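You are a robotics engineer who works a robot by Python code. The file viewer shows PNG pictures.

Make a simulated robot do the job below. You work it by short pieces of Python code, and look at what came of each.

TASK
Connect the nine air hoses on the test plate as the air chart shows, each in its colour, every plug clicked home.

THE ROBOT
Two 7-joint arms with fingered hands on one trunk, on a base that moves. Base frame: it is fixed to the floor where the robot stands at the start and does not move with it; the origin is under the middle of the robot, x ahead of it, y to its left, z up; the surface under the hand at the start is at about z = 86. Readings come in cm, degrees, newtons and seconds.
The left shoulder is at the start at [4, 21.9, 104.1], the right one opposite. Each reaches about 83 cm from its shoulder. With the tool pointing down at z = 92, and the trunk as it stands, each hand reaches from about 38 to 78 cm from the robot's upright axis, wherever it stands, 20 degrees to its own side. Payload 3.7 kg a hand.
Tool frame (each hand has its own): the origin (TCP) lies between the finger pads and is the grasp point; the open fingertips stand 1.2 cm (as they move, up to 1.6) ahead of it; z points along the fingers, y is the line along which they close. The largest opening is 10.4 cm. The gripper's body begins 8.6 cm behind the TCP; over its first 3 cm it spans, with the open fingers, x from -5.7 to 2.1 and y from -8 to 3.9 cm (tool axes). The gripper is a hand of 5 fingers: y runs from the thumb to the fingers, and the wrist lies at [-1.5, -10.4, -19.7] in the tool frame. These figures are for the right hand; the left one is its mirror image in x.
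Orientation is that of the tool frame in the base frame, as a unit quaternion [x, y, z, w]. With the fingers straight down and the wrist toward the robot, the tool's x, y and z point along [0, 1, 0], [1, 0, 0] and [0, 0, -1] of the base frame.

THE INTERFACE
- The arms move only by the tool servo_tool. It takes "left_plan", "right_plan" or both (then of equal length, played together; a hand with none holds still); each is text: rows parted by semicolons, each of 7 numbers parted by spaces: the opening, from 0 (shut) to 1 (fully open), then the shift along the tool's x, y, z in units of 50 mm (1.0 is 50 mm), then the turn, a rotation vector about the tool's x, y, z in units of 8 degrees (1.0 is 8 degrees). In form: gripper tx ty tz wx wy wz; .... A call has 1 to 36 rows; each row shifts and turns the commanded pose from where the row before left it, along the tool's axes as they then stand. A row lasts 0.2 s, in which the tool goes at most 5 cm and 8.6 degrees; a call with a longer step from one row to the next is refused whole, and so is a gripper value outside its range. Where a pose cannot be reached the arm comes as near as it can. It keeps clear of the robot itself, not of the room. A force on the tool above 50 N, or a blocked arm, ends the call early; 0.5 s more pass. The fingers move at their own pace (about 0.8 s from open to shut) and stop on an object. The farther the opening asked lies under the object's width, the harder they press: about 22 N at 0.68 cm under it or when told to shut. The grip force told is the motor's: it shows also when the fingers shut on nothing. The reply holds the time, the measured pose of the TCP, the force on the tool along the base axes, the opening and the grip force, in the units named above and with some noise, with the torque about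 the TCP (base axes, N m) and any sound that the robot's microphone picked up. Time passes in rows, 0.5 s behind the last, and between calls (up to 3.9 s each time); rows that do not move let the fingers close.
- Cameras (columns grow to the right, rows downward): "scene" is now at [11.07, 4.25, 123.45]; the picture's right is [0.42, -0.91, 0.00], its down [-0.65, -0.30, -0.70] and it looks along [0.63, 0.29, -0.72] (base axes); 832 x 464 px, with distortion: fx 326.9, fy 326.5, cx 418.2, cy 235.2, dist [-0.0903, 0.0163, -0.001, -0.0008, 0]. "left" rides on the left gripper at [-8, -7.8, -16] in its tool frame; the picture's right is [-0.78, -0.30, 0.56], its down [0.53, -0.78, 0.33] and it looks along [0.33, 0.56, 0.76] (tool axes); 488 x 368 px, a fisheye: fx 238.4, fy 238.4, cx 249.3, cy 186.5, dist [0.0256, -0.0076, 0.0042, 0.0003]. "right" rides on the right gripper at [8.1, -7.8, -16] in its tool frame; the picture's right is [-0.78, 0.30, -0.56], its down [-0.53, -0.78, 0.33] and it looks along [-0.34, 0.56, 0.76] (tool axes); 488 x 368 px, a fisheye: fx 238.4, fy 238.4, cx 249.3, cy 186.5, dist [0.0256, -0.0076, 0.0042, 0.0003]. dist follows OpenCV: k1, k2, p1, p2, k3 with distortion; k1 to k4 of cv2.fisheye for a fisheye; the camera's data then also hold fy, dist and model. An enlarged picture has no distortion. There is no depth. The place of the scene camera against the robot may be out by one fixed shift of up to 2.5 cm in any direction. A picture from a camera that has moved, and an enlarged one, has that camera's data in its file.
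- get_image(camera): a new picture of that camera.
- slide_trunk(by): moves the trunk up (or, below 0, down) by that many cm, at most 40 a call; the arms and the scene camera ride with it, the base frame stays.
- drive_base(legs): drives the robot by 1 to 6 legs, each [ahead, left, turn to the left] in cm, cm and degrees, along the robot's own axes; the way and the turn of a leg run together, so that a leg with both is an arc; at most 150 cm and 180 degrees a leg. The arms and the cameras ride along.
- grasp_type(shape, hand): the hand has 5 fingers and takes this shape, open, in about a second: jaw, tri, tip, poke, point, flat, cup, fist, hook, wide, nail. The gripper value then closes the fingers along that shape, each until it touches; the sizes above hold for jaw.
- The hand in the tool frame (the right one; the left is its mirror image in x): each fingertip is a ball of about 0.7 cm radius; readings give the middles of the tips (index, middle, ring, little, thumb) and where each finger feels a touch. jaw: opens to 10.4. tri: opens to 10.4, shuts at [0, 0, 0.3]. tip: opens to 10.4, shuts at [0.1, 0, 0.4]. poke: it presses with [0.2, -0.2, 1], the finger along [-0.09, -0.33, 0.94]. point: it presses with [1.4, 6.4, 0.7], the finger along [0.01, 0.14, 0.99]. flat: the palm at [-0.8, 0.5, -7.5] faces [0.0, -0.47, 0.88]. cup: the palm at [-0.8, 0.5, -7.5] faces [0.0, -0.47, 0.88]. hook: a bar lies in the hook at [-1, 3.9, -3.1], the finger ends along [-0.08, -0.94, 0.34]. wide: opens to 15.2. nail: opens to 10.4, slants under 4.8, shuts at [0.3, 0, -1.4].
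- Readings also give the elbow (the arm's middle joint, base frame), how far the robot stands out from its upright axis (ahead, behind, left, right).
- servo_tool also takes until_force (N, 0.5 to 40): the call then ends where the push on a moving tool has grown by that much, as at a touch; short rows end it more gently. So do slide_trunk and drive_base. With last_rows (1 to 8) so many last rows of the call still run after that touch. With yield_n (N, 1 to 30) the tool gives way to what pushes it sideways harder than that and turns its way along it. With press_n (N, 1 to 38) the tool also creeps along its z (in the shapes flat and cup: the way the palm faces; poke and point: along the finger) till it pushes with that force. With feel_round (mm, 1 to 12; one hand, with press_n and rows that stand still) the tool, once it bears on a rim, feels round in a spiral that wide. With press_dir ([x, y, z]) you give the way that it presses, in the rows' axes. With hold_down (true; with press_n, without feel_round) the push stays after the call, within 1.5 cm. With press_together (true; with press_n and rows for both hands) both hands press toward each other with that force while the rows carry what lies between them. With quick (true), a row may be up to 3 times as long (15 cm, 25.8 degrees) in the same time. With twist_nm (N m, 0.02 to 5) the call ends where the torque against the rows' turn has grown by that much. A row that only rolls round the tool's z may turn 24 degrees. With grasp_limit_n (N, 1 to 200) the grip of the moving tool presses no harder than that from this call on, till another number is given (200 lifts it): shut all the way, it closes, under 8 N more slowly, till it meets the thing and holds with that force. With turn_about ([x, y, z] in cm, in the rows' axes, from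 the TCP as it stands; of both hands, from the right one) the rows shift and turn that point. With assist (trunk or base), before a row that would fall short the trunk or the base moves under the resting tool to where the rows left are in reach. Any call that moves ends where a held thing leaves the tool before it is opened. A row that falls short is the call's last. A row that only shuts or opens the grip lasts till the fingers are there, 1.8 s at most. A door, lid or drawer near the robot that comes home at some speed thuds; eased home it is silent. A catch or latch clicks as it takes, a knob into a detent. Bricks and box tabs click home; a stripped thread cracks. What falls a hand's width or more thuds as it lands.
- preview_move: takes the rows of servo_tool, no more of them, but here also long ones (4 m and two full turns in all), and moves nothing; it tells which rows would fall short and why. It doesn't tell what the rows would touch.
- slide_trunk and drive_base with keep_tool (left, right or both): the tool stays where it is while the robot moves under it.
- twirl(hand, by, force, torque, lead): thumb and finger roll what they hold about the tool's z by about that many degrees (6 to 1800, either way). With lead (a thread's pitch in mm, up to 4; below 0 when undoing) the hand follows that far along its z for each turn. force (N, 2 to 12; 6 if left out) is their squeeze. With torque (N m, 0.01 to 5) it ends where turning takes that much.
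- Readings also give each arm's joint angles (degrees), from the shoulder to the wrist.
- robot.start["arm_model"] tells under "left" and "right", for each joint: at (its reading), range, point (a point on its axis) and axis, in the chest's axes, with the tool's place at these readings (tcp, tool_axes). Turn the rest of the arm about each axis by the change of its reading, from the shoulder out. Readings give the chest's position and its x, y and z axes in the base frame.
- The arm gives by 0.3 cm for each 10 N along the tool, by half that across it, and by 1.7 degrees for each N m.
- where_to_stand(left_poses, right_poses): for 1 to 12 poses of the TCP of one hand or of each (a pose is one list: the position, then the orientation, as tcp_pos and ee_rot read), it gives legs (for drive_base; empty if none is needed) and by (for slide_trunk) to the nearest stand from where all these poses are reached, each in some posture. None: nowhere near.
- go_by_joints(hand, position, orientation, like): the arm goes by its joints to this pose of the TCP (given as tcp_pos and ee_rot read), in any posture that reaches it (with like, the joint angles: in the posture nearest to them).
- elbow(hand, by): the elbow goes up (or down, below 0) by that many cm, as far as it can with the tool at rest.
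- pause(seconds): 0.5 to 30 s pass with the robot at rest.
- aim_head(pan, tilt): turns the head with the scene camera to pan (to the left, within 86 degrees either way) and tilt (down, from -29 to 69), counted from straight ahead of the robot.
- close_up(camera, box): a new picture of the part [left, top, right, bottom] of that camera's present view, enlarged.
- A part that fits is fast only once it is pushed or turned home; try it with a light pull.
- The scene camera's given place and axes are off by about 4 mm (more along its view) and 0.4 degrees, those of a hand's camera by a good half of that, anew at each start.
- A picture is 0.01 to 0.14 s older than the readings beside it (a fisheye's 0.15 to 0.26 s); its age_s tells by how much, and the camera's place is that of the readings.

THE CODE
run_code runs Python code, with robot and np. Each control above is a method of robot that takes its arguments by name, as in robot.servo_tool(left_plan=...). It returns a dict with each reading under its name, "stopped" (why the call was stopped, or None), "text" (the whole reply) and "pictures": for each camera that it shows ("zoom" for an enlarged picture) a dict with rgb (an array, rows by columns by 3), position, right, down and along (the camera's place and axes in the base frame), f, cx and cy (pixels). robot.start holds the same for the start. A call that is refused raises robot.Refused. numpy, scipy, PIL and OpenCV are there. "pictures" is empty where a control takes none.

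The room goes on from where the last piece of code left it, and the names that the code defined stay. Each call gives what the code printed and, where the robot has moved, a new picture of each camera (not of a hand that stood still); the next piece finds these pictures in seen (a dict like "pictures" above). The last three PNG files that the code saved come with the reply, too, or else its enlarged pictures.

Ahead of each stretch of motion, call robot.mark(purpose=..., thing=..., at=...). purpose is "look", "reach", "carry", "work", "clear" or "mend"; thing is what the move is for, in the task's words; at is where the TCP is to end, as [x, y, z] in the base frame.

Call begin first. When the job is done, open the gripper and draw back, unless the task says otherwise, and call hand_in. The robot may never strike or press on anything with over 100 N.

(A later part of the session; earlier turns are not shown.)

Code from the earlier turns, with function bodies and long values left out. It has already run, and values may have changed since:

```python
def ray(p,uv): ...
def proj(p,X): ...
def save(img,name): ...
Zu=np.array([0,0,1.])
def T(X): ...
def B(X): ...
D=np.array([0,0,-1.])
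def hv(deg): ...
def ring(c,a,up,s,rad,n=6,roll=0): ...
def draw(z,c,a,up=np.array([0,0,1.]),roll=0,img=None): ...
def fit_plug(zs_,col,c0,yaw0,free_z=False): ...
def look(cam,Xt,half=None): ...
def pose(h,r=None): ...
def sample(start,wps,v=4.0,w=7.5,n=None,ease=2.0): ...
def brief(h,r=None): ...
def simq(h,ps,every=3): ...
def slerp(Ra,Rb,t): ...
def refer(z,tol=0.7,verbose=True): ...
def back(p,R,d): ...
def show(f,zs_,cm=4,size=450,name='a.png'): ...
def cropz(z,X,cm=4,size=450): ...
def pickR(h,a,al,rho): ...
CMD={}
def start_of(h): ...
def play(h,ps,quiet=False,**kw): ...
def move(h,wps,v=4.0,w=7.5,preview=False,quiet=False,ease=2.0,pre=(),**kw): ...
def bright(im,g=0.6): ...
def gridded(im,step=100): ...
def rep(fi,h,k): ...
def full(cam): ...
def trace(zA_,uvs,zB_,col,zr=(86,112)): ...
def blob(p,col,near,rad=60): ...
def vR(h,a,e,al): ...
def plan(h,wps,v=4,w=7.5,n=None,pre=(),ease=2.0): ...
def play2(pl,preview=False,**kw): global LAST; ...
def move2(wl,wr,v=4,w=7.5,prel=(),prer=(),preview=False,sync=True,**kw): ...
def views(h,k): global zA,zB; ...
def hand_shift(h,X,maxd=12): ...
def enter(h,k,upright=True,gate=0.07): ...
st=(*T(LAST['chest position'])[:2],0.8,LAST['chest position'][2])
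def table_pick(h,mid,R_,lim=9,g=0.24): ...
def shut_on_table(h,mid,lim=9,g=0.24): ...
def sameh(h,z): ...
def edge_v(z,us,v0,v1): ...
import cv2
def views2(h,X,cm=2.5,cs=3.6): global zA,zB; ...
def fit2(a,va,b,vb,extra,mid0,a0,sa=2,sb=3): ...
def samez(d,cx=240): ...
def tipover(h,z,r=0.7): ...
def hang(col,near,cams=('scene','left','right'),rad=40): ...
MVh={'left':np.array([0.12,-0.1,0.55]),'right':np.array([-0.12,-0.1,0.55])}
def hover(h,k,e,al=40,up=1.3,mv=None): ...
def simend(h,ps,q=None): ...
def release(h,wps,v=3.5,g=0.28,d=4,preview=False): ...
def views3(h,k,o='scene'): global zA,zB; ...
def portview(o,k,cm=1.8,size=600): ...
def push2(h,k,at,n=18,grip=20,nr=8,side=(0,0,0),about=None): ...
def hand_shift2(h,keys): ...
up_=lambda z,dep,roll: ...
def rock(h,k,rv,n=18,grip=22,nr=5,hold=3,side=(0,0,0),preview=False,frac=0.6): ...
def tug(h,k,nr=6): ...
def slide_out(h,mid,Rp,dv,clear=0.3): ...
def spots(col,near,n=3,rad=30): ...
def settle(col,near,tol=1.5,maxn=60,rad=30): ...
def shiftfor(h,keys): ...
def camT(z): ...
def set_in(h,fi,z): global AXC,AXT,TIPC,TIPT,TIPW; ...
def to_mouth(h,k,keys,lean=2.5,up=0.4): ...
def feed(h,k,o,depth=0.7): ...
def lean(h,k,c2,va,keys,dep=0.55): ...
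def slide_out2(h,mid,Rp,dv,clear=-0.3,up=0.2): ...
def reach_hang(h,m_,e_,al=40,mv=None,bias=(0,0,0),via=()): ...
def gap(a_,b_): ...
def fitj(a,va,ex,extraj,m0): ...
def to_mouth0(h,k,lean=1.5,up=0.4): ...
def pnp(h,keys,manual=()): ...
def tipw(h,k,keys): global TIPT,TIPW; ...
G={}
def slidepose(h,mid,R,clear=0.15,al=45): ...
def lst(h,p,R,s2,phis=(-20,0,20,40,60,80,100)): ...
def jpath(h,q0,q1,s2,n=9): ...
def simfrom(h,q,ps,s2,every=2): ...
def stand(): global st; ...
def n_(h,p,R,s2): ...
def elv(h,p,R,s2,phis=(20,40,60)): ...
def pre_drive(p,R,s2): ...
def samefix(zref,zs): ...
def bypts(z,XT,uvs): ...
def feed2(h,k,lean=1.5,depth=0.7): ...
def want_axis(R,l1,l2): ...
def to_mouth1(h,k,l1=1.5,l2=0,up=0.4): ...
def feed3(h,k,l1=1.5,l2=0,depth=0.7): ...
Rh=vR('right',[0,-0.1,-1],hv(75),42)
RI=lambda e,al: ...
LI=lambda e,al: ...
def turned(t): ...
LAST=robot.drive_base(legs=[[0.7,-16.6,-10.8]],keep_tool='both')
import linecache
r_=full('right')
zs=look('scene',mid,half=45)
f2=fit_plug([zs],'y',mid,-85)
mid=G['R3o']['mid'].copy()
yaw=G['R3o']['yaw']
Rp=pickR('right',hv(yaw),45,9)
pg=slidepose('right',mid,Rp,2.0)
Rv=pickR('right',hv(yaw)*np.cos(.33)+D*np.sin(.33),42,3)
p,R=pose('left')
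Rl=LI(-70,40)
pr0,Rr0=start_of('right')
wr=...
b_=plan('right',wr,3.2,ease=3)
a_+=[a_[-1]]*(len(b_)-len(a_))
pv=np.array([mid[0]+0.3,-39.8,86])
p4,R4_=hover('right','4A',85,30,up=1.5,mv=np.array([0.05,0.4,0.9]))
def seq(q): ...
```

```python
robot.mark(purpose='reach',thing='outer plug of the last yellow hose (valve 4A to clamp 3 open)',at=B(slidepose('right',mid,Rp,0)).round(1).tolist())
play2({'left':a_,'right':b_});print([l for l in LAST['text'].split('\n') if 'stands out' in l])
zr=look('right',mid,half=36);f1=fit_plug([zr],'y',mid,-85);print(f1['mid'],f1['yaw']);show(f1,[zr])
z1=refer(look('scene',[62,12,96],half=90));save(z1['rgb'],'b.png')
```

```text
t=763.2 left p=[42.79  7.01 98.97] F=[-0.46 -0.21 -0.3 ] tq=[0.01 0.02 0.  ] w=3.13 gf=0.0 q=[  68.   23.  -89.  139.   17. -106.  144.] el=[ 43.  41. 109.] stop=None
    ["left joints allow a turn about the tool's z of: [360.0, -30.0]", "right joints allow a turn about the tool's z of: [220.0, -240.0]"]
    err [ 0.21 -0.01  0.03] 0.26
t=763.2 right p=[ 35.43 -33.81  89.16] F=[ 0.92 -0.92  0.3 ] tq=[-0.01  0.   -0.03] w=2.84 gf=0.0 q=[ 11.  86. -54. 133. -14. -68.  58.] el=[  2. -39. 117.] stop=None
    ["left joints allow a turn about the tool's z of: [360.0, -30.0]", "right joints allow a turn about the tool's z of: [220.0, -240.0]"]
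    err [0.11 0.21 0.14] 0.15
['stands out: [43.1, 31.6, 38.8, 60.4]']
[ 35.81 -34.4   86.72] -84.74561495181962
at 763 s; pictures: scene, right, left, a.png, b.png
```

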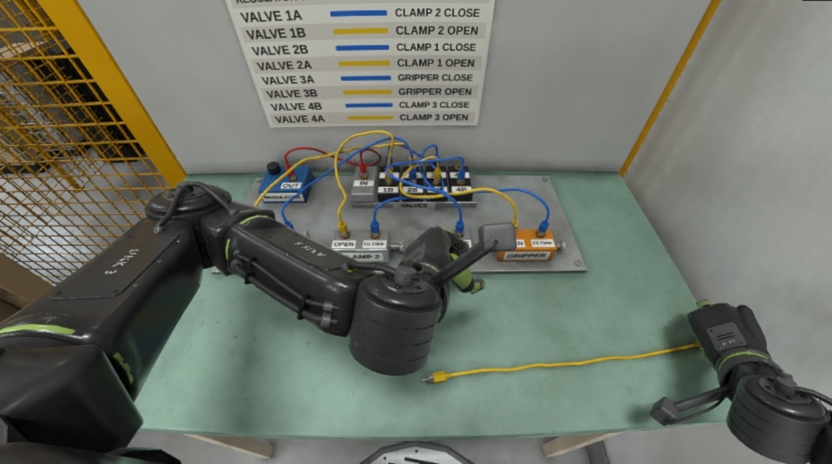

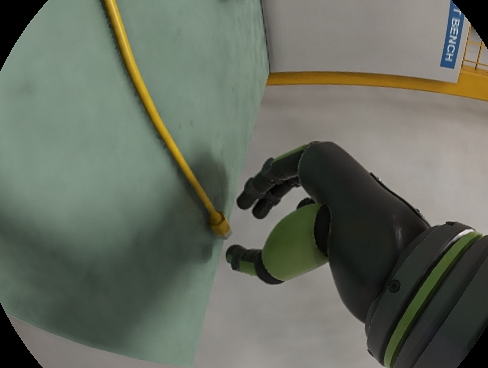

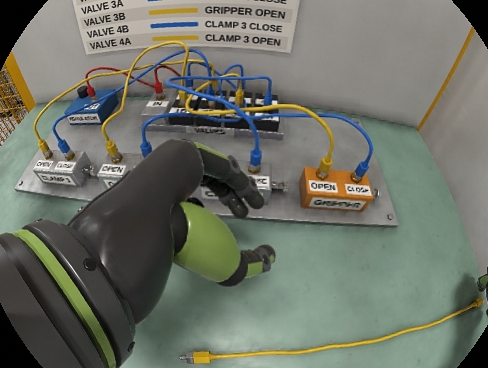

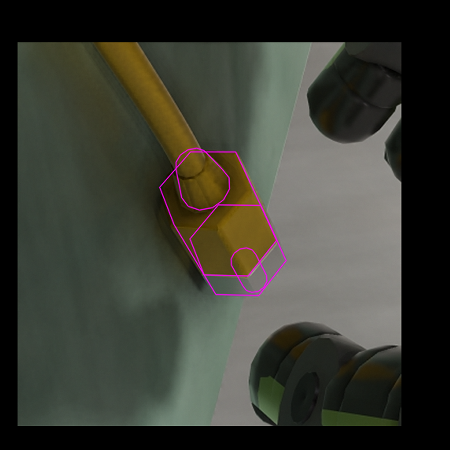

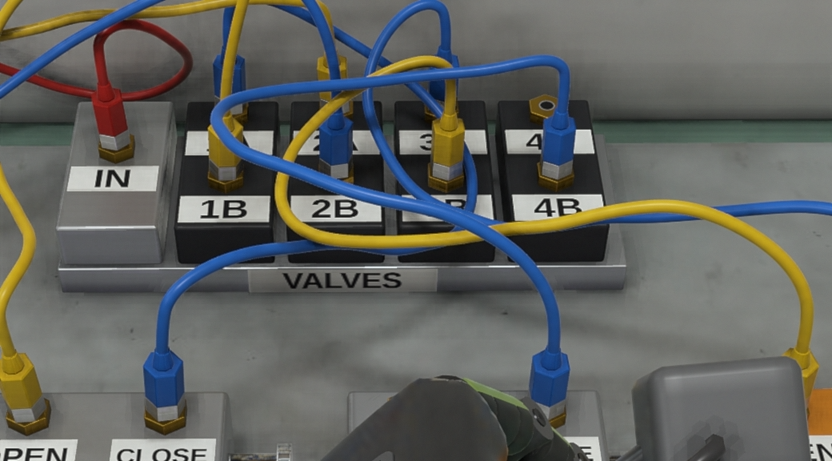

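```python
mid=(mid+f1['mid'])/2
ok=slide_out2('right',mid,Rp,None);print(ok)
if ok:
    pc,Rc=start_of('right');q=np.array([pc[0]+0.4,-41.0,pc[2]])
    robot.mark(purpose='carry',thing='yellow plug to the table edge',at=B(q).round(1).tolist())
    move('right',[(q,Rc,0)],v=1.5,ease=2)
    a,b=views2('right',[pc[0]-0.1,-40.2,85.6])
```

```text
t=764.8 right p=[ 35.62 -33.65  87.55] F=[-0.2   0.04 -0.4 ] tq=[-0.02  0.    0.01] w=2.99 gf=0.2 q=[ 10.  83. -54. 131. -16. -68.  58.] el=[  2. -38. 115.] stop=stopped in row 5 (right hand): the force on the tool changed by as much as was asked; the commanded pose now lies on the row's line, as far along as the tool got
    ['right_touch: [-, -, -, -, [0.23, -2.71, 1.18]]', "right joints allow a turn about the tool's z of: [230.0, -240.0]", "stopped in row 5 (right hand): the force on the tool changed by as much as was asked; the commanded pose now lies on the row's line, as far along as the tool got"]
    err [ 0.12  0.02 -0.45] 0.15
[[ 37.91 -33.04  86.92]
 [ 37.81 -34.3   88.2 ]
 [ 33.43 -34.13  87.09]]
t=766.5 right p=[ 35.72 -33.75  87.75] F=[-0.97 -0.2   0.6 ] tq=[-0.02 -0.03  0.01] w=0.35 gf=3.3 q=[ 10.  84. -54. 131. -16. -68.  58.] el=[  2. -38. 115.] stop=None
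    ['right_touch: [[0.97, 0.46, 0.6], [-0.42, 0.3, 1.27], -, -, [0.3, -0.91, 0.6]]', "right joints allow a turn about the tool's z of: [230.0, -240.0]"]
    err [-0.1  0.1  0. ] 0.11
[[ 36.92 -33.32  87.1 ]
 [ 36.33 -34.58  88.06]
 [ 34.41 -34.13  87.25]] [[0.82, 1.12, 0.37], [-0.78, 0.57, 0.46], [-2.47, -0.65, -5.54], [-3.57, -0.8, -6.25], [0.02, -1.4, 0.38]]
True
t=768.4 right p=[ 36.02 -40.65  87.71] F=[-0.25 -0.66 -0.2 ] tq=[-0.02  0.02  0.03] w=0.01 gf=2.9 q=[ 10.  91. -54. 122. -16. -54.  65.] el=[  1. -39. 119.] stop=stopped in row 7 (right hand): the held thing left the tool; the commanded pose is now the measured one
    ["right joints allow a turn about the tool's z of: [360.0, -40.0]", 'stopped in row 7 (right hand): the held thing left the tool; the commanded pose is now the measured one']
    err [ 0.   -0.35  0.04] 0.0
at 768 s; pictures: scene, right, a.png
```

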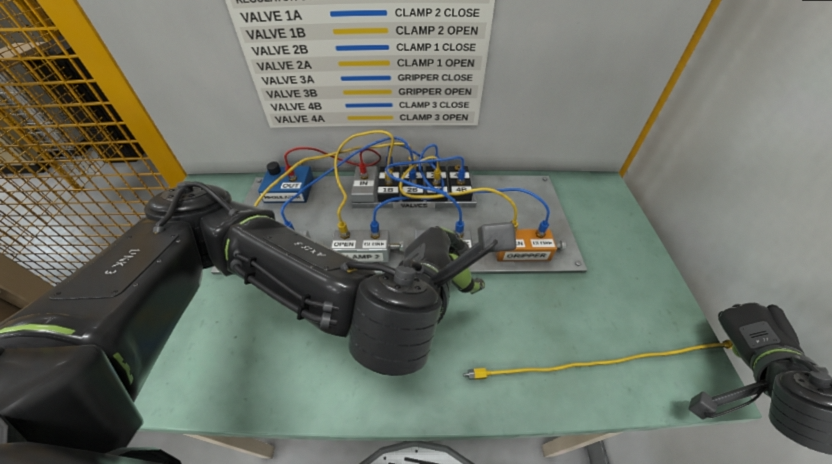

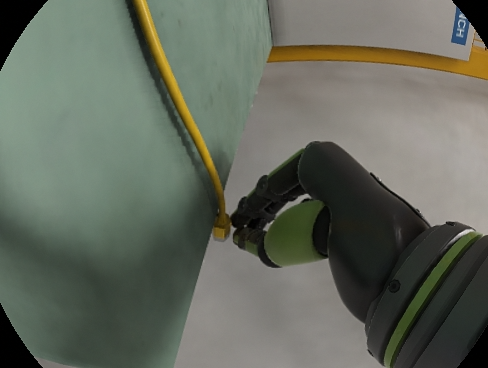

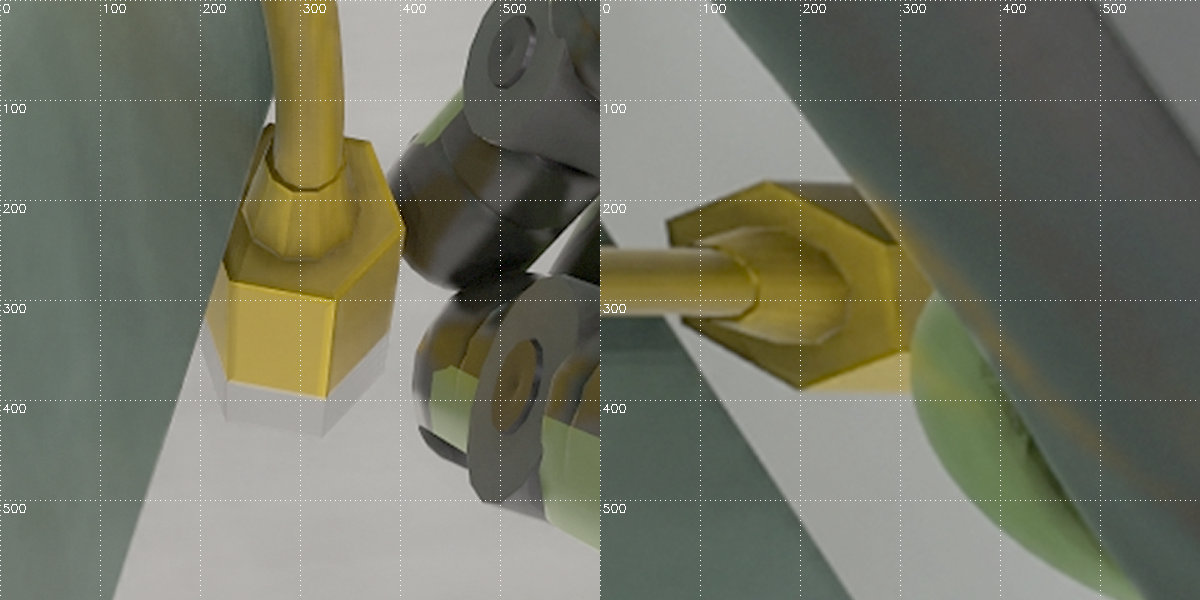

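```python
va=[(230,281),(334,299),(404,229),(371,141),(270,123)]
ex=[(a,-0.78,0,(228,380),3),(a,-0.78,-1,(327,398),3),(a,-0.78,-2,(389,331),3),(a,0,0,(226,420),4),(a,0,-1,(322,437),4)]
m0=[35.7,-40.2,85.6];a0=hv(-88)*np.cos(.33)+D*np.sin(.33)
fa=fit2(a,va,None,[],ex,m0,a0);fb=fit2(a,va,b,[(167,180),(65,220),(82,323),(202,391),(300,351),(297,243)],ex,m0,a0,sb=5)
for f in (fa,fb): print(f['mid'],f['at'],f['cost'])
save(np.hstack([draw(z,fb['c'],fb['a'],fb['up'],fb['roll'],bright(z['rgb'],.6)) for z in (a,b)]),'a.png')
m_=(fa['mid']+fb['mid'])/2;ax=fa['at']
Rv=pickR('right',ax,42,3);pv=m_-Rv@np.array([-0.1,0.05,0.55]);print(pv,Rv)
ps=plan('right',[(pv+[0,-0.3,1.6],Rv,0.3),(pv,Rv,0.3)],v=1.2,pre=(0.3,))
wl=[(pv+[0.3,0.3,4],Rv,0),(np.array([44,-28,104]),slerp(Rv,Rh,0.55),0),(np.array([44,-11,121]),Rh,0),(np.array([44,-11,129.5]),Rh,0)]
simq('right',ps+sample((pv,Rv,0),wl,3.2),2)
```

```text
[ 35.47 -39.9   85.66] [ 0.09 -0.95 -0.29] 0.8548685540030813
[ 35.66 -40.22  85.54] [ 0.08 -0.95 -0.29] 19.723327975907377
[ 35.46 -39.69  86.01] [[-0.04  1.    0.08]
 [ 0.85  0.08 -0.51]
 [-0.52  0.05 -0.85]]
0 True [ 10.  91. -54. 122. -16. -54.  65.] [  1. -39. 119.]
2 True [ 11.  94. -52. 122.  -7. -48.  63.] [  1. -39. 121.]
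4 True [ 11.  95. -50. 120.   7. -40.  56.] [  1. -39. 122.]
6 True [ 11.  94. -50. 119.   5. -40.  57.] [  1. -39. 121.]
8 True [ 12.  98. -48. 122.  11. -40.  54.] [  1. -39. 123.]
10 True [ 13. 103. -37. 122.  38. -36.  44.] [  0. -38. 126.]
12 True [ 10.  97. -20. 120.  60. -44.  33.] [  1. -39. 123.]
14 True [ 19.  79.  -9. 119.  68. -65.  28.] [  4. -39. 114.]
16 True [ 30.  73. -10. 121.  73. -74.  36.] [  7. -38. 113.]
18 True [ 41.  67. -14. 125.  74. -83.  47.] [ 10. -38. 112.]
20 True [ 52.  60. -17. 127.  76. -89.  60.] [ 15. -37. 111.]
22 True [ 61.  54. -17. 125.  79. -94.  71.] [ 19. -35. 112.]
24 True [  75.   50.  -20.  118.   83. -101.   73.] [ 22. -34. 116.]
26 True [  82.   47.  -21.  113.   84. -105.   73.] [ 23. -34. 119.]
at 768 s; pictures: a.png
```

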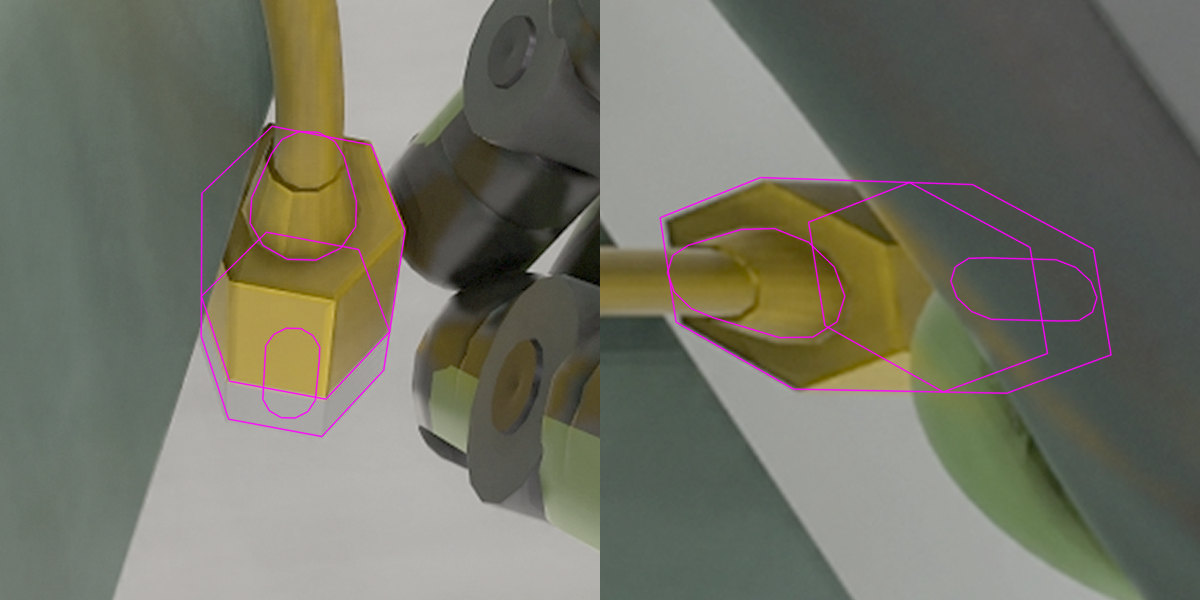

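```python
robot.mark(purpose='reach',thing='overhanging yellow plug',at=B(pv).round(1).tolist())
move('right',[(pv+[0,-0.3,1.6],Rv,0.3),(pv,Rv,0.3)],v=1.2,pre=(0.3,));print([l for l in LAST['text'].split('\n') if 'stands out' in l])
p,R=pose('right');print(R.T@(m_-p));zl=look('right',m_,half=40);sz=samez(zl);save(gridded(tipover('right',sz)),'b.png');print(proj(sz,B(m_)))
```

```text
t=770.9 right p=[ 35.41 -39.75  86.12] F=[ 0.38 -0.6   1.4 ] tq=[ 0.05 -0.01 -0.01] w=3.08 gf=0.1 q=[ 11.  94. -50. 119.   4. -40.  58.] el=[  1. -38. 121.] stop=None
    ['right_touch: [[1.49, 2.91, -0.5], -, -, -, -]', "right joints allow a turn about the tool's z of: [100.0, -20.0]"]
    err [ 0.06  0.05 -0.11] 0.2
['stands out: [44.7, 31.6, 38.8, 60.4]']
[0.   0.1  0.62]
[185.6  221.49]
at 771 s; pictures: scene, right, b.png
```

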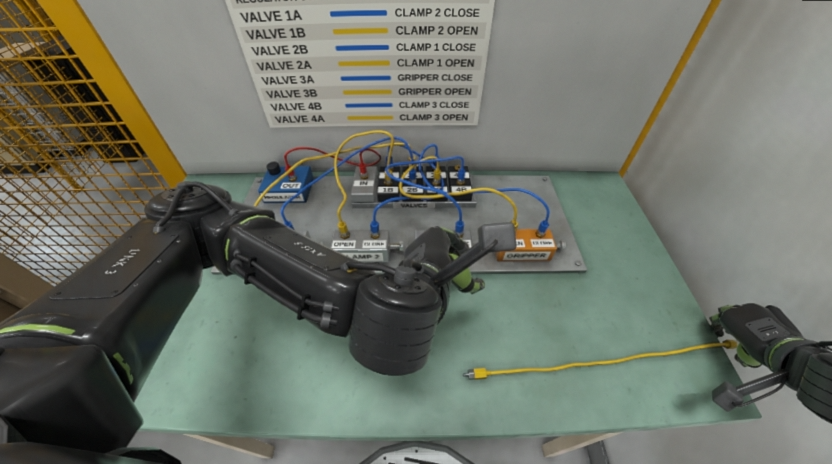

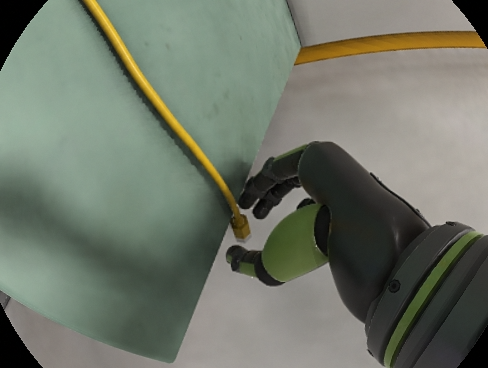

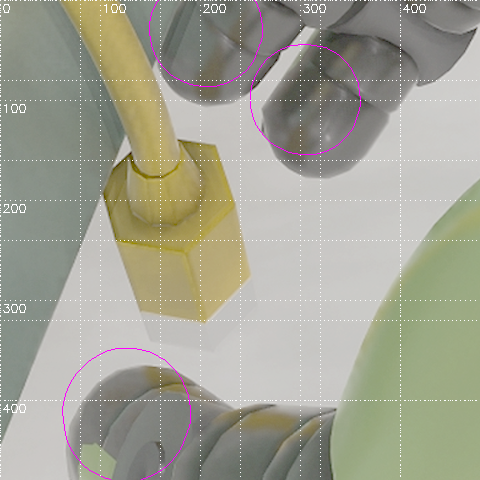

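```python
pc,Rc=start_of('right');pc=pc+[0,-0.12,-0.05];play('right',[(pc,Rc,0.2),(pc,Rc,0)],grasp_limit_n=13);ft=np.array(LAST['right_fingertips']);print(ft)
zl=look('right',m_,half=40);sz=samez(zl);save(gridded(tipover('right',sz)),'b.png')
wl=[(pc+[0.3,0.3,4],Rc,0),(np.array([44,-28,104]),slerp(Rc,Rh,0.55),0),(np.array([44,-11,120.5]),Rh,0)]
ps=plan('right',wl,v=3.2);simq('right',ps,3)
```

```text
t=772.3 right p=[ 35.34 -39.79  86.08] F=[-0.01 -1.43  3.  ] tq=[ 0.05 -0.06 -0.01] w=0.7 gf=12.6 q=[ 11.  94. -50. 119.   4. -40.  58.] el=[  1. -38. 121.] stop=None
    ['right_touch: [[0.69, 0.57, 0.3], [-0.36, 0.35, 1.0], -, -, [0.25, -0.8, 0.42]]', "right joints allow a turn about the tool's z of: [100.0, -20.0]"]
    err [ 0.13 -0.02 -0.12] 0.2
[[ 0.79  1.14  0.36]
 [-0.96  0.61  0.34]
 [-2.51 -0.73 -5.67]
 [-3.61 -0.83 -6.31]
 [ 0.05 -1.3   0.28]]
0 True [ 11.  95. -50. 119.   6. -40.  57.] [  1. -39. 121.]
3 True [ 12. 103. -38. 122.  36. -35.  45.] [  0. -38. 126.]
6 True [  9.  92. -13. 119.  64. -50.  30.] [  2. -39. 121.]
9 True [ 27.  75.  -9. 120.  73. -72.  33.] [  6. -38. 113.]
12 True [ 43.  67. -12. 123.  78. -83.  48.] [ 10. -38. 112.]
15 True [ 57.  58. -16. 125.  80. -91.  65.] [ 16. -36. 112.]
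17 True [ 62.  55. -18. 125.  80. -93.  72.] [ 18. -36. 113.]
at 772 s; pictures: scene, right, b.png
```

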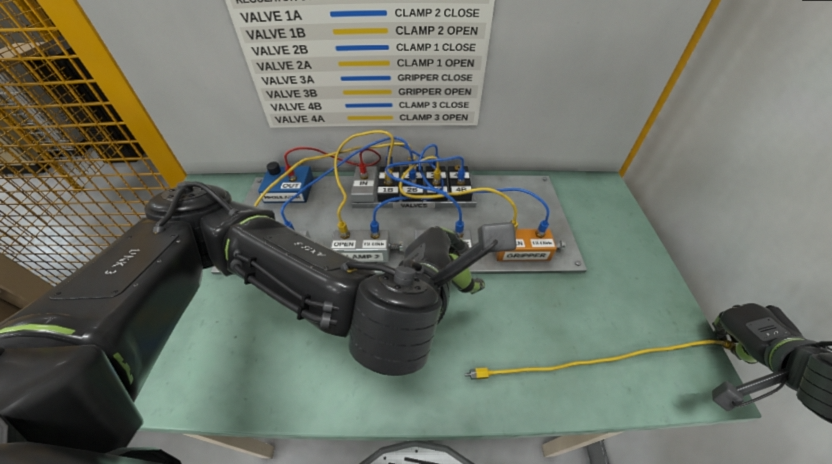

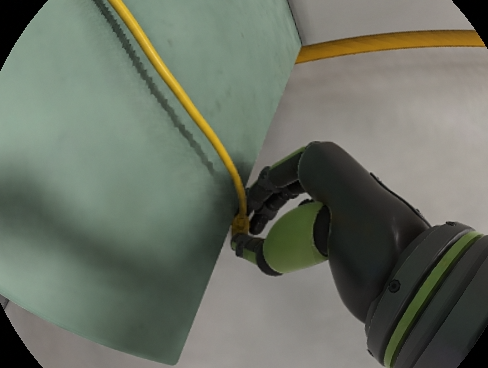

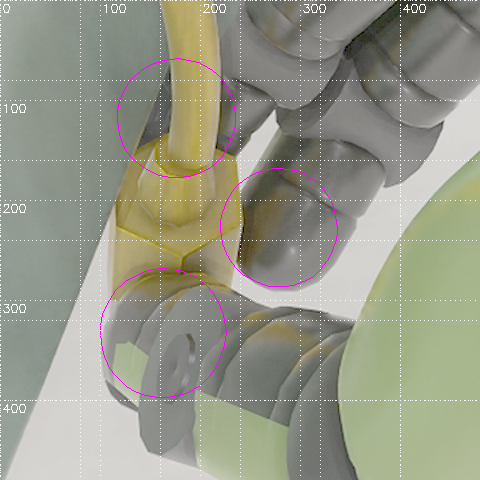

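```python
robot.mark(purpose='carry',thing='yellow hose (valve 4A to clamp 3 open)',at=B([44,-11,129.5]).round(1).tolist())
zs_=[121.2,121.8,122.3,122.7,123.05,123.35,123.65,123.95,124.25,124.55,124.9,125.4,126.2,127.3,128.4,129.2,129.5]
play('right',ps+[(np.array([44,-11,z_]),Rh,0) for z_ in zs_]);print(LAST['right_fingertips'])
```

```text
t=780.4 right p=[ 44.04 -11.02 129.49] F=[0.77 0.24 0.2 ] tq=[-0.01 -0.02 -0.01] w=0.61 gf=13.1 q=[  84.   51.  -25.  113.   87. -101.   73.] el=[ 22. -35. 120.] stop=None
    ['right_touch: [[0.73, 0.76, 0.27], [-0.52, 0.29, 1.0], -, -, [0.24, -0.61, 0.37]]', "right joints allow a turn about the tool's z of: [130.0, -150.0]"]
    err [-0.04  0.02  0.01] 0.25
[[0.79, 1.14, 0.36], [-0.84, 0.47, 0.22], [-2.5, -0.41, -6.58], [-3.66, -0.61, -6.9], [0.01, -1.1, 0.2]]
at 781 s; pictures: scene, right
```

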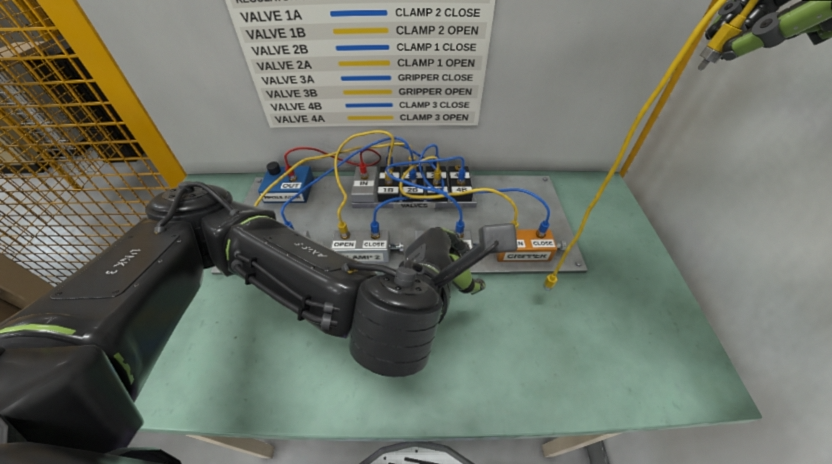

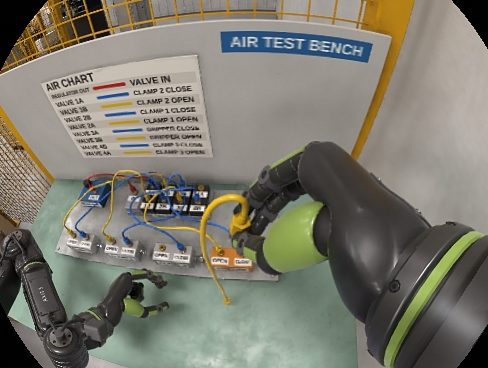

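```python
hist=[tuple(int(v) for v in blob(full('scene'),'y',[43,-6,93.5],22)) for j in range(8)];print(hist)
f,Z=hang('y',[43,-6,93.5],('scene','left','right'),rad=22)
z1=refer(look('scene',[62,10,97],half=90));z2=look('left',[62,10,97],half=90);z3=look('right',[62,10,97],half=55)
save(np.hstack([gridded(z['rgb'])[:460] for z in (z1,z2,z3)]),'b.png')
```

```text
[(551, 280), (551, 280), (551, 279), (551, 279), (551, 280), (551, 279), (551, 279), (551, 279)]
[array([551., 280.]), array([372., 243.])]
rough [44.05 -6.47 94.75]
mid [43.81 -6.28 94.42] axis [-0.03 -0.   -1.  ] cost -10.75133768383877
at 781 s; pictures: a.png, b.png
```

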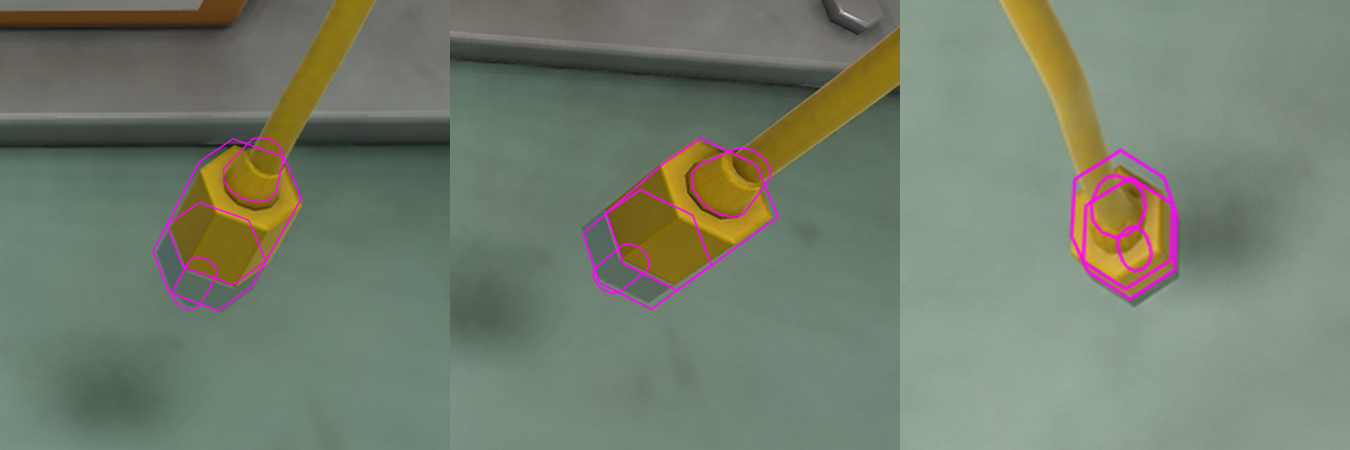

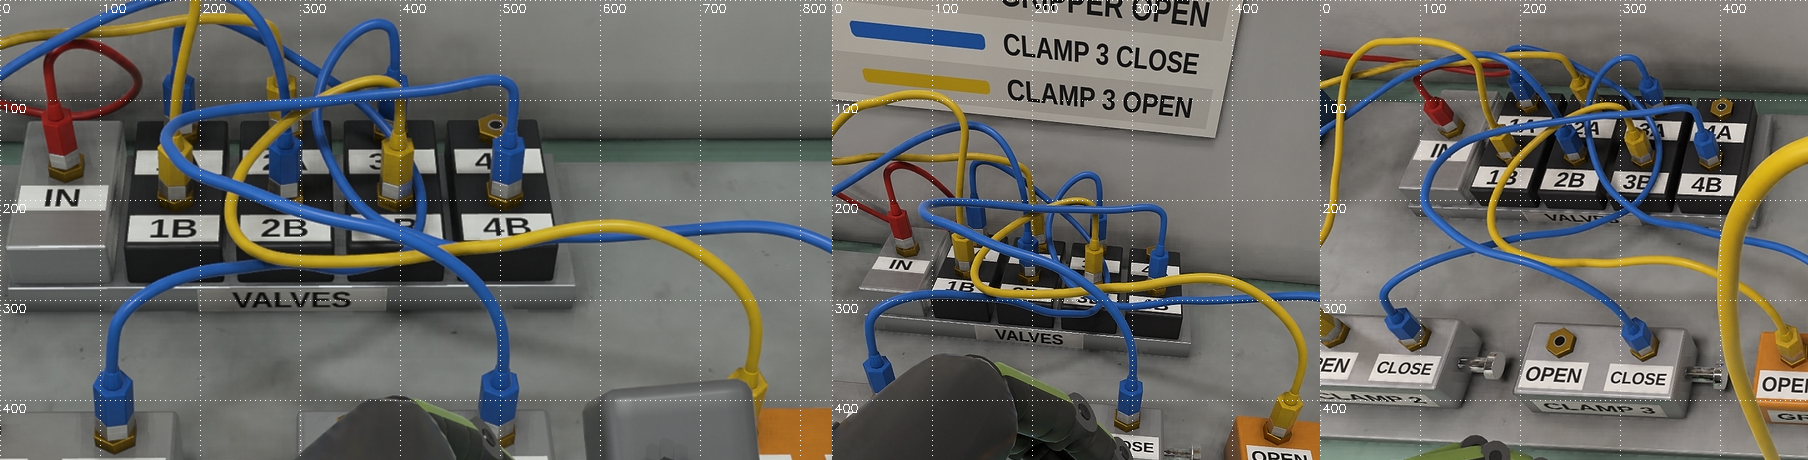

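```python
m_=f['mid']
cs=[cropz(z,B(m_),2.5,600) for z in Z];save(np.hstack([gridded(bright(x['rgb'],.7)) for x in cs]),'a.png')
V=T(ring(f['c'],f['a'],f.get('up',Zu),-2.6,.79,6,f['roll']));print(np.sort(np.degrees(np.arctan2(*(V-V.mean(0))[:,[1,0]].T))%360))
print(LI(-70,40)[:,1],np.degrees(np.arctan2(*LI(-70,40)[[1,0],1])))
trace(z1,[(500,360),(497,305),(465,258),(420,232),(350,213),(280,197),(220,181),(180,162),(170,138),(200,115),(300,102),(400,95),(480,80)],z3,'b',zr=(90,108))
```

```text
[  3.49  63.5  123.48 183.49 243.5  303.48]
[0.94 0.34 0.  ] 20.00000000000001
(500, 360) [[56.2, 6.9, 95.7]]
(497, 305) [[56.1, 7.3, 98.8]]
(465, 258) [[64.4, 7.4, 93.5], [56.3, 8.6, 101.0]]
(420, 232) [[68.2, 9.1, 91.6], [68.0, 9.1, 91.8], [67.0, 9.2, 92.7], [65.2, 9.4, 94.3], [62.4, 9.7, 96.8], [56.6, 10.3, 102.0]]
(350, 213) [[68.3, 12.3, 92.7], [58.8, 12.7, 101.0], [56.9, 12.8, 102.6]]
(280, 197) [[57.9, 15.3, 102.5], [54.3, 15.2, 105.6], [53.8, 15.2, 106.0], [53.5, 15.2, 106.3], [53.2, 15.2, 106.5], [52.9, 15.2, 106.8]]
(220, 181) [[59.4, 17.5, 102.0]]
(180, 162) [[73.3, 20.4, 91.6], [61.5, 19.2, 101.2]]
(170, 138) [[68.8, 20.3, 96.6], [63.7, 19.7, 100.6]]
(200, 115) [[76.4, 19.5, 92.0], [67.1, 18.7, 99.1], [62.8, 18.4, 102.4]]
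(300, 102) [[78.0, 14.6, 91.6], [75.0, 14.6, 93.8], [70.0, 14.6, 97.6], [69.2, 14.6, 98.2], [57.1, 14.5, 107.3]]
(400, 95) [[75.2, 9.8, 94.1], [72.7, 10.0, 95.9], [70.5, 10.2, 97.6], [66.4, 10.5, 100.6], [64.8, 10.6, 101.8]]
(480, 80) [[70.6, 6.7, 98.3], [68.4, 7.0, 99.9], [62.3, 7.9, 104.3]]
at 781 s; pictures: a.png
```

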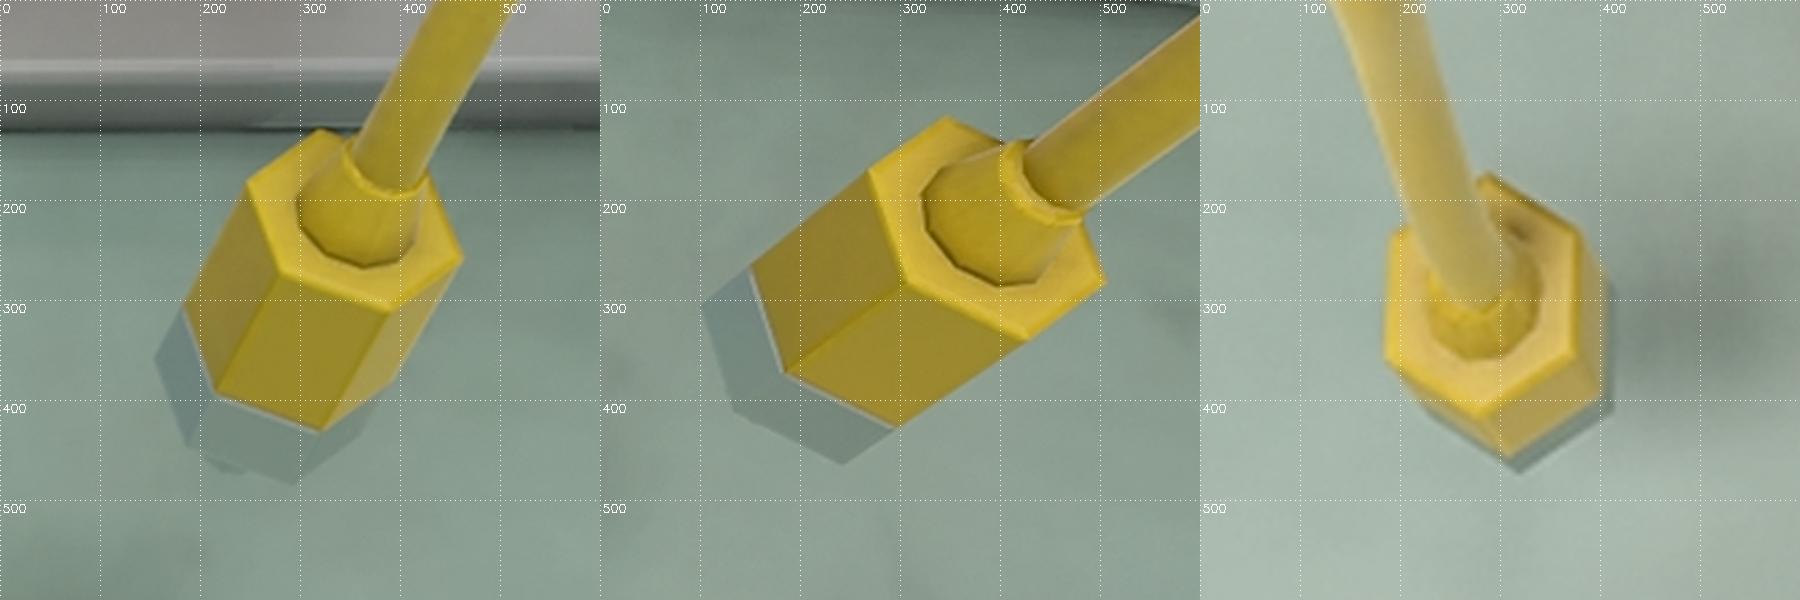

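```python
va=[(346,115),(269,172),(303,281),(428,341),(506,282),None]
ex=[(cs[1],-0.78,-1,(149,266),3),(cs[1],-0.78,-2,(183,372),3),(cs[1],-0.78,-3,(297,429),3),(cs[1],0,-2,(134,411),3),(cs[1],0,-3,(243,464),3)]
fi=fit2(cs[1],va,cs[0],[(319,128),(246,183),(279,272),(391,311),(464,258),None],ex,m_,D,sb=5);print(fi['mid'],fi['at'],fi['cost'])
V=T(ring(fi['c'],fi['a'],fi['up'],-2.6,.79,6,fi['roll']));az=np.sort(np.degrees(np.arctan2(*(V-V.mean(0))[:,[1,0]].T))%360);print(az)
e_=az[0]-60 if az[0]<30 else az[0]-120;print(e_)
m_=(fi['mid']+f['mid'])/2
Rg=LI(e_,40);pg=m_-Rg@MVh['left'];ps=plan('left',[(pg-hv(e_)*4+[0,0,0.6],Rg,0.3),(pg,Rg,0.3)],v=2.5,ease=3);simq('left',ps,2);play2({'left':ps},True)
```

```text
[44.02 -6.49 94.04] [ 0.02 -0.03 -1.  ] 10.008652961221697
[  3.53  63.5  123.52 183.53 243.5  303.52]
-56.46843155172574
0 True [  67.   23.  -89.  138.   16. -107.  145.] [ 43.  41. 109.]
2 True [  65.   14.  -91.  132.   14. -112.  148.] [ 43.  36. 107.]
4 True [  73.    2. -100.  120.   22. -114.  164.] [ 43.  29. 111.]
6 True [  74.   -5. -100.  109.   24. -111.  166.] [ 42.  25. 111.]
8 True [  74.   -6. -100.  105.   25. -109.  164.] [ 42.  25. 111.]
9 rows ['every row is in reach']
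at 781 s; pictures: scene
```

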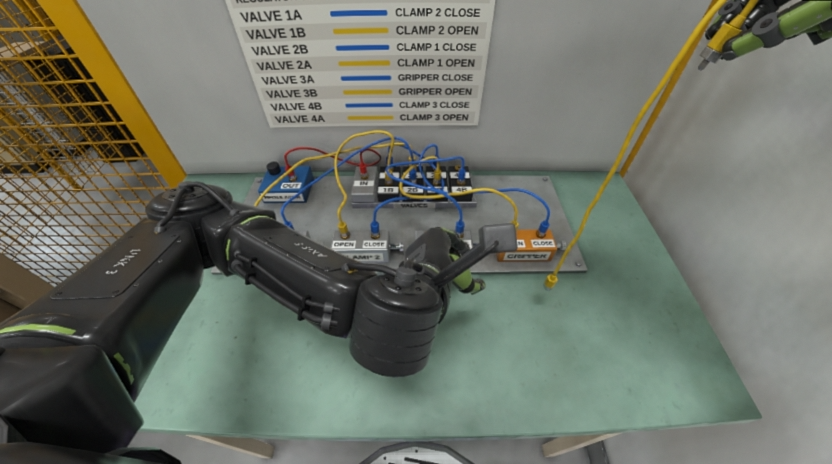

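```python
e=reach_hang('left',m_,-65)
zl=look('left',m_,half=40);sz=samez(zl);save(gridded(tipover('left',sz)),'b.png')
```

```text
t=782.9 left p=[43.97 -6.33 94.7 ] F=[-0.4  -0.42  0.5 ] tq=[-0.02 -0.01 -0.02] w=3.13 gf=0.1 q=[  64.   -1.  -92.  109.   12. -106.  147.] el=[ 41.  28. 106.] stop=None
    ['right_touch: [[0.77, 0.83, 0.22], [-0.49, 0.3, 0.99], -, -, [0.28, -0.64, 0.38]]', "left joints allow a turn about the tool's z of: [140.0, -40.0]"]
    err [-0.07  0.22  0.03] 0.42
[ 0.28 -0.08  0.38]
[274.08 251.99] [293.17 250.15]
at 783 s; pictures: scene, left, b.png
```

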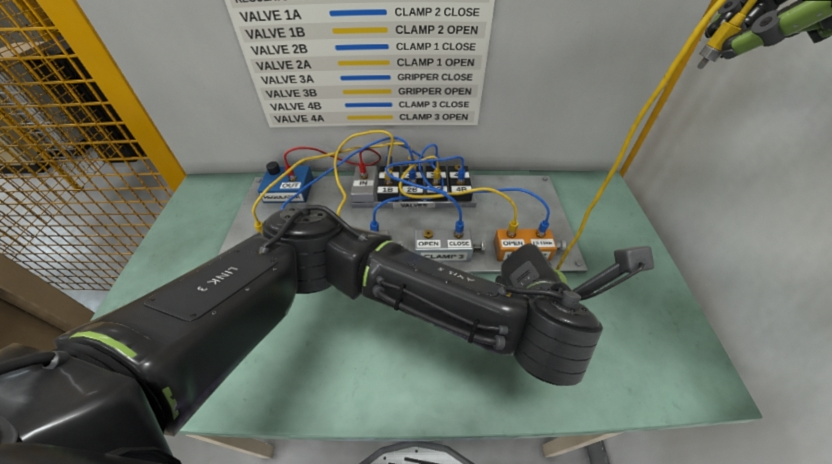

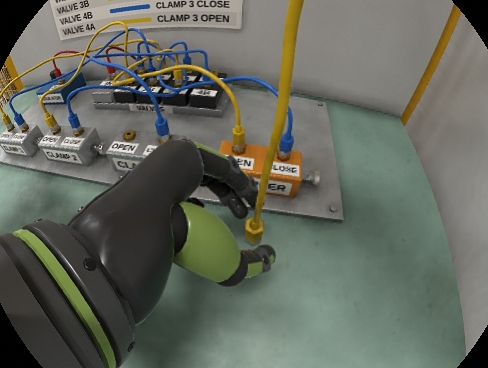

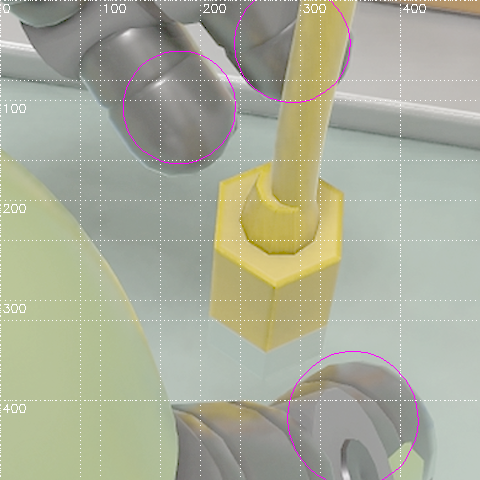

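```python
p,R=pose('left');a=cropz(look('left',m_,half=36),B(m_),2.5,600)
pts=[(219,183),(214,251),(274,288),(341,257),(344,193),None]
va=[None if u is None else tuple(proj(a,sz['position']+ray(sz,np.array(u,float))*20)) for u in pts]
ex=[(sz,-0.78,-1,(210,315),2),(sz,-0.78,-2,(267,352),2),(sz,-0.78,-3,(328,323),2)]
fi=fit2(sz,pts,None,[],ex,m_,D,sa=1.5);rep(fi,'left','C3O');print(fi['mid'],m_)
print(proj(sz,B(fi['mid']-1.3*fi['at'])))
for mv in ([0.12,-0.1,0.55],[-0.04,-0.36,0.72],[0,-0.1,0.65]): print(mv,proj(sz,B(p+R@np.array(mv)+[0,0,1.3])))
save(gridded(bright(a['rgb'],.6)),'a.png')
```

```text
cost 2.2 axis [ 0.05 -0.03 -1.  ] | tool mid [ 0.33 -0.29  0.31] axis [0.6  0.03 0.8 ] | tip-port [-12.51 -18.75   0.26]
[43.69 -6.4  94.25] [43.92 -6.39 94.23]
[279.06 220.44]
[0.12, -0.1, 0.55] [304.05 196.08]
[-0.04, -0.36, 0.72] [331.17 212.83]
[0, -0.1, 0.65] [317.41 192.83]
at 783 s; pictures: a.png
```

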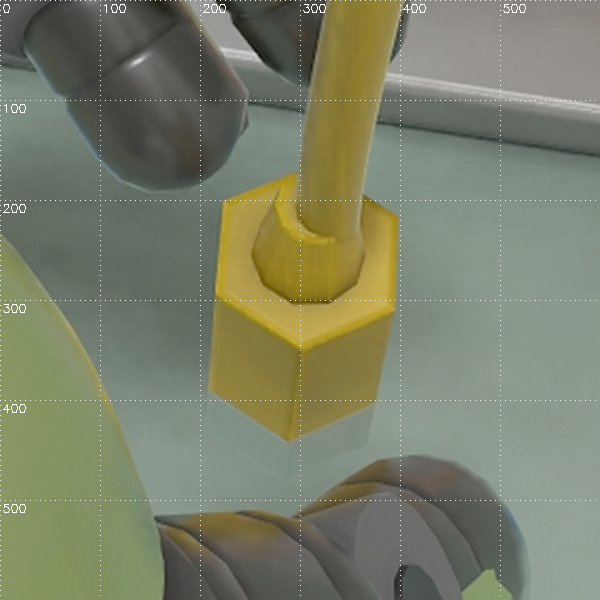

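```python
pc,Rc=start_of('left');q=pc+Rc@np.array([0.26,0.02,-0.24])*0.9
play('left',[(q,Rc,0.3),(q,Rc,0.28)],quiet=True)
p,R=pose('left');print(R.T@(fi['mid']-p))
zl=look('left',m_,half=40);sz=samez(zl);im1=gridded(tipover('left',sz));uv=proj(sz,B(fi['mid']-1.3*fi['at']));print(uv)
save(im1,'a.png')
if abs(uv[0]-311)<10 and abs(uv[1]-214)<18:
    play('left',[(q,Rc,0.2),(q,Rc,0)],grasp_limit_n=13);print(LAST['left_fingertips'])
    zl=look('left',m_,half=40);sz=samez(zl);save(gridded(tipover('left',sz)),'b.png')
```

```text
[-0.06 -0.22  0.69]
[319.96 237.29]
at 784 s; pictures: scene, left, a.png
```

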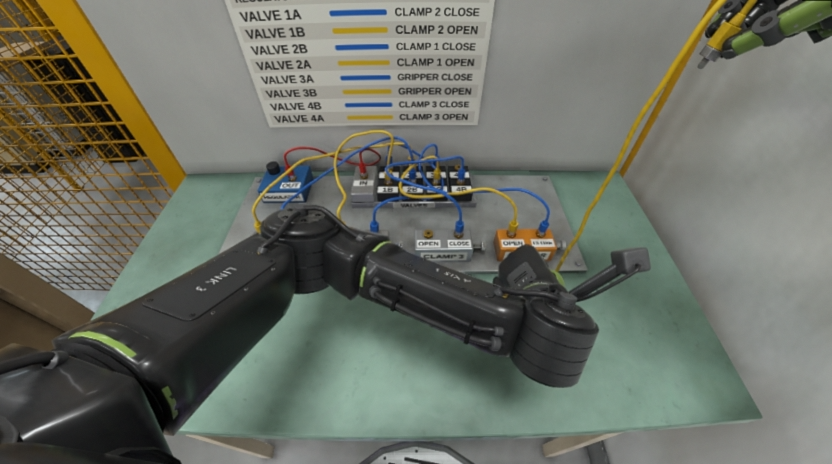

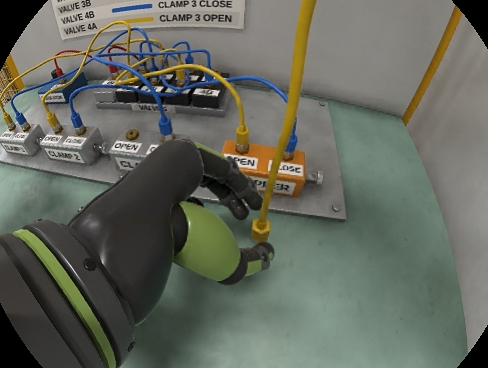

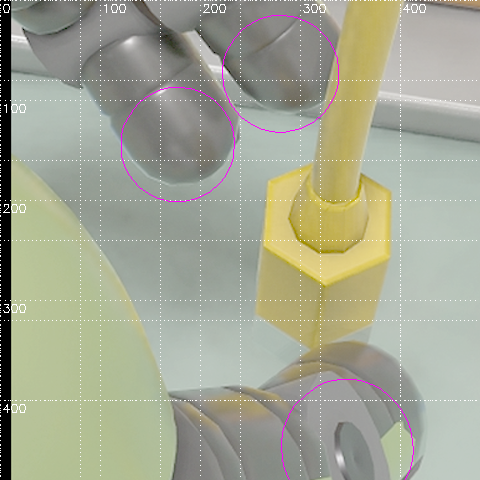

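```python
ims=[]
for j in range(2):
    zl=look('left',m_,half=40);sz=samez(zl);ims.append(gridded(tipover('left',sz)));print(T(zl['position']),zl['f'],zl['cx'],zl['cy'],zl.get('age_s'))
save(np.hstack(ims),'a.png');brief('left');print(CMD['left'][0])
```

```text
[ 34.83  -5.57 112.08] 1370.1 184.2 -31.5 0.18
[ 34.83  -5.57 112.08] 1370.1 184.2 -31.5 0.18
t=784.0 left p=[43.68 -5.87 94.74] F=[ 0.1  -0.02  0.  ] tq=[0.04 0.01 0.01] w=2.97 gf=0.2 q=[  64.   -1.  -92.  110.   12. -106.  147.] el=[ 41.  28. 106.] stop=None
    ['right_touch: [[0.73, 0.84, 0.39], [-0.46, 0.27, 0.92], -, -, [0.31, -0.61, 0.45]]', "left joints allow a turn about the tool's z of: [140.0, -40.0]"]
[43.78 -5.81 94.74]
at 784 s; pictures: a.png
```

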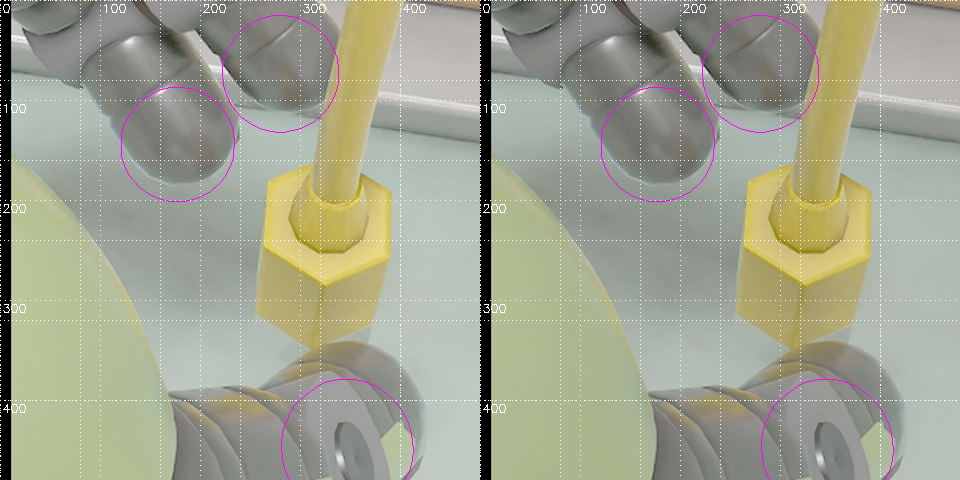

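```python
pc,Rc=start_of('left');q=pc+hv(-65)*0.24+[0,0,-0.05]
play('left',[(q,Rc,0.28),(q,Rc,0.28),(q,Rc,0.2),(q,Rc,0)],grasp_limit_n=13);print(LAST['left_fingertips'])
zl=look('left',m_,half=40);sz=samez(zl);save(gridded(tipover('left',sz)),'b.png')
```

```text
t=786.2 left p=[43.98 -6.05 94.77] F=[-0.35 -0.64 -1.4 ] tq=[-0.02 -0.01 -0.01] w=0.86 gf=13.1 q=[  64.   -1.  -92.  109.   12. -106.  147.] el=[ 41.  29. 106.] stop=None
    ['left_mean force: [-0.1, -0.11, -0.12]', 'left_touch: [[-0.86, 0.68, 0.3], [0.55, 0.85, 1.12], -, -, [-0.11, -0.52, 0.38]]', 'right_mean force: [-0.06, 0.07, -0.6]', 'right_touch: [[0.73, 0.69, 0.31], [-0.48, 0.27, 0.97], -, -, [0.2, -0.64, 0.36]]', "left joints allow a turn about the tool's z of: [140.0, -40.0]"]
    err [-0.1   0.02 -0.08] 0.42
[[-0.93, 1.14, 0.39], [0.89, 1.17, 0.39], [2.53, -0.68, -5.86], [3.64, -0.76, -6.41], [-0.04, -1.12, 0.19]]
at 786 s; pictures: scene, left, b.png
```

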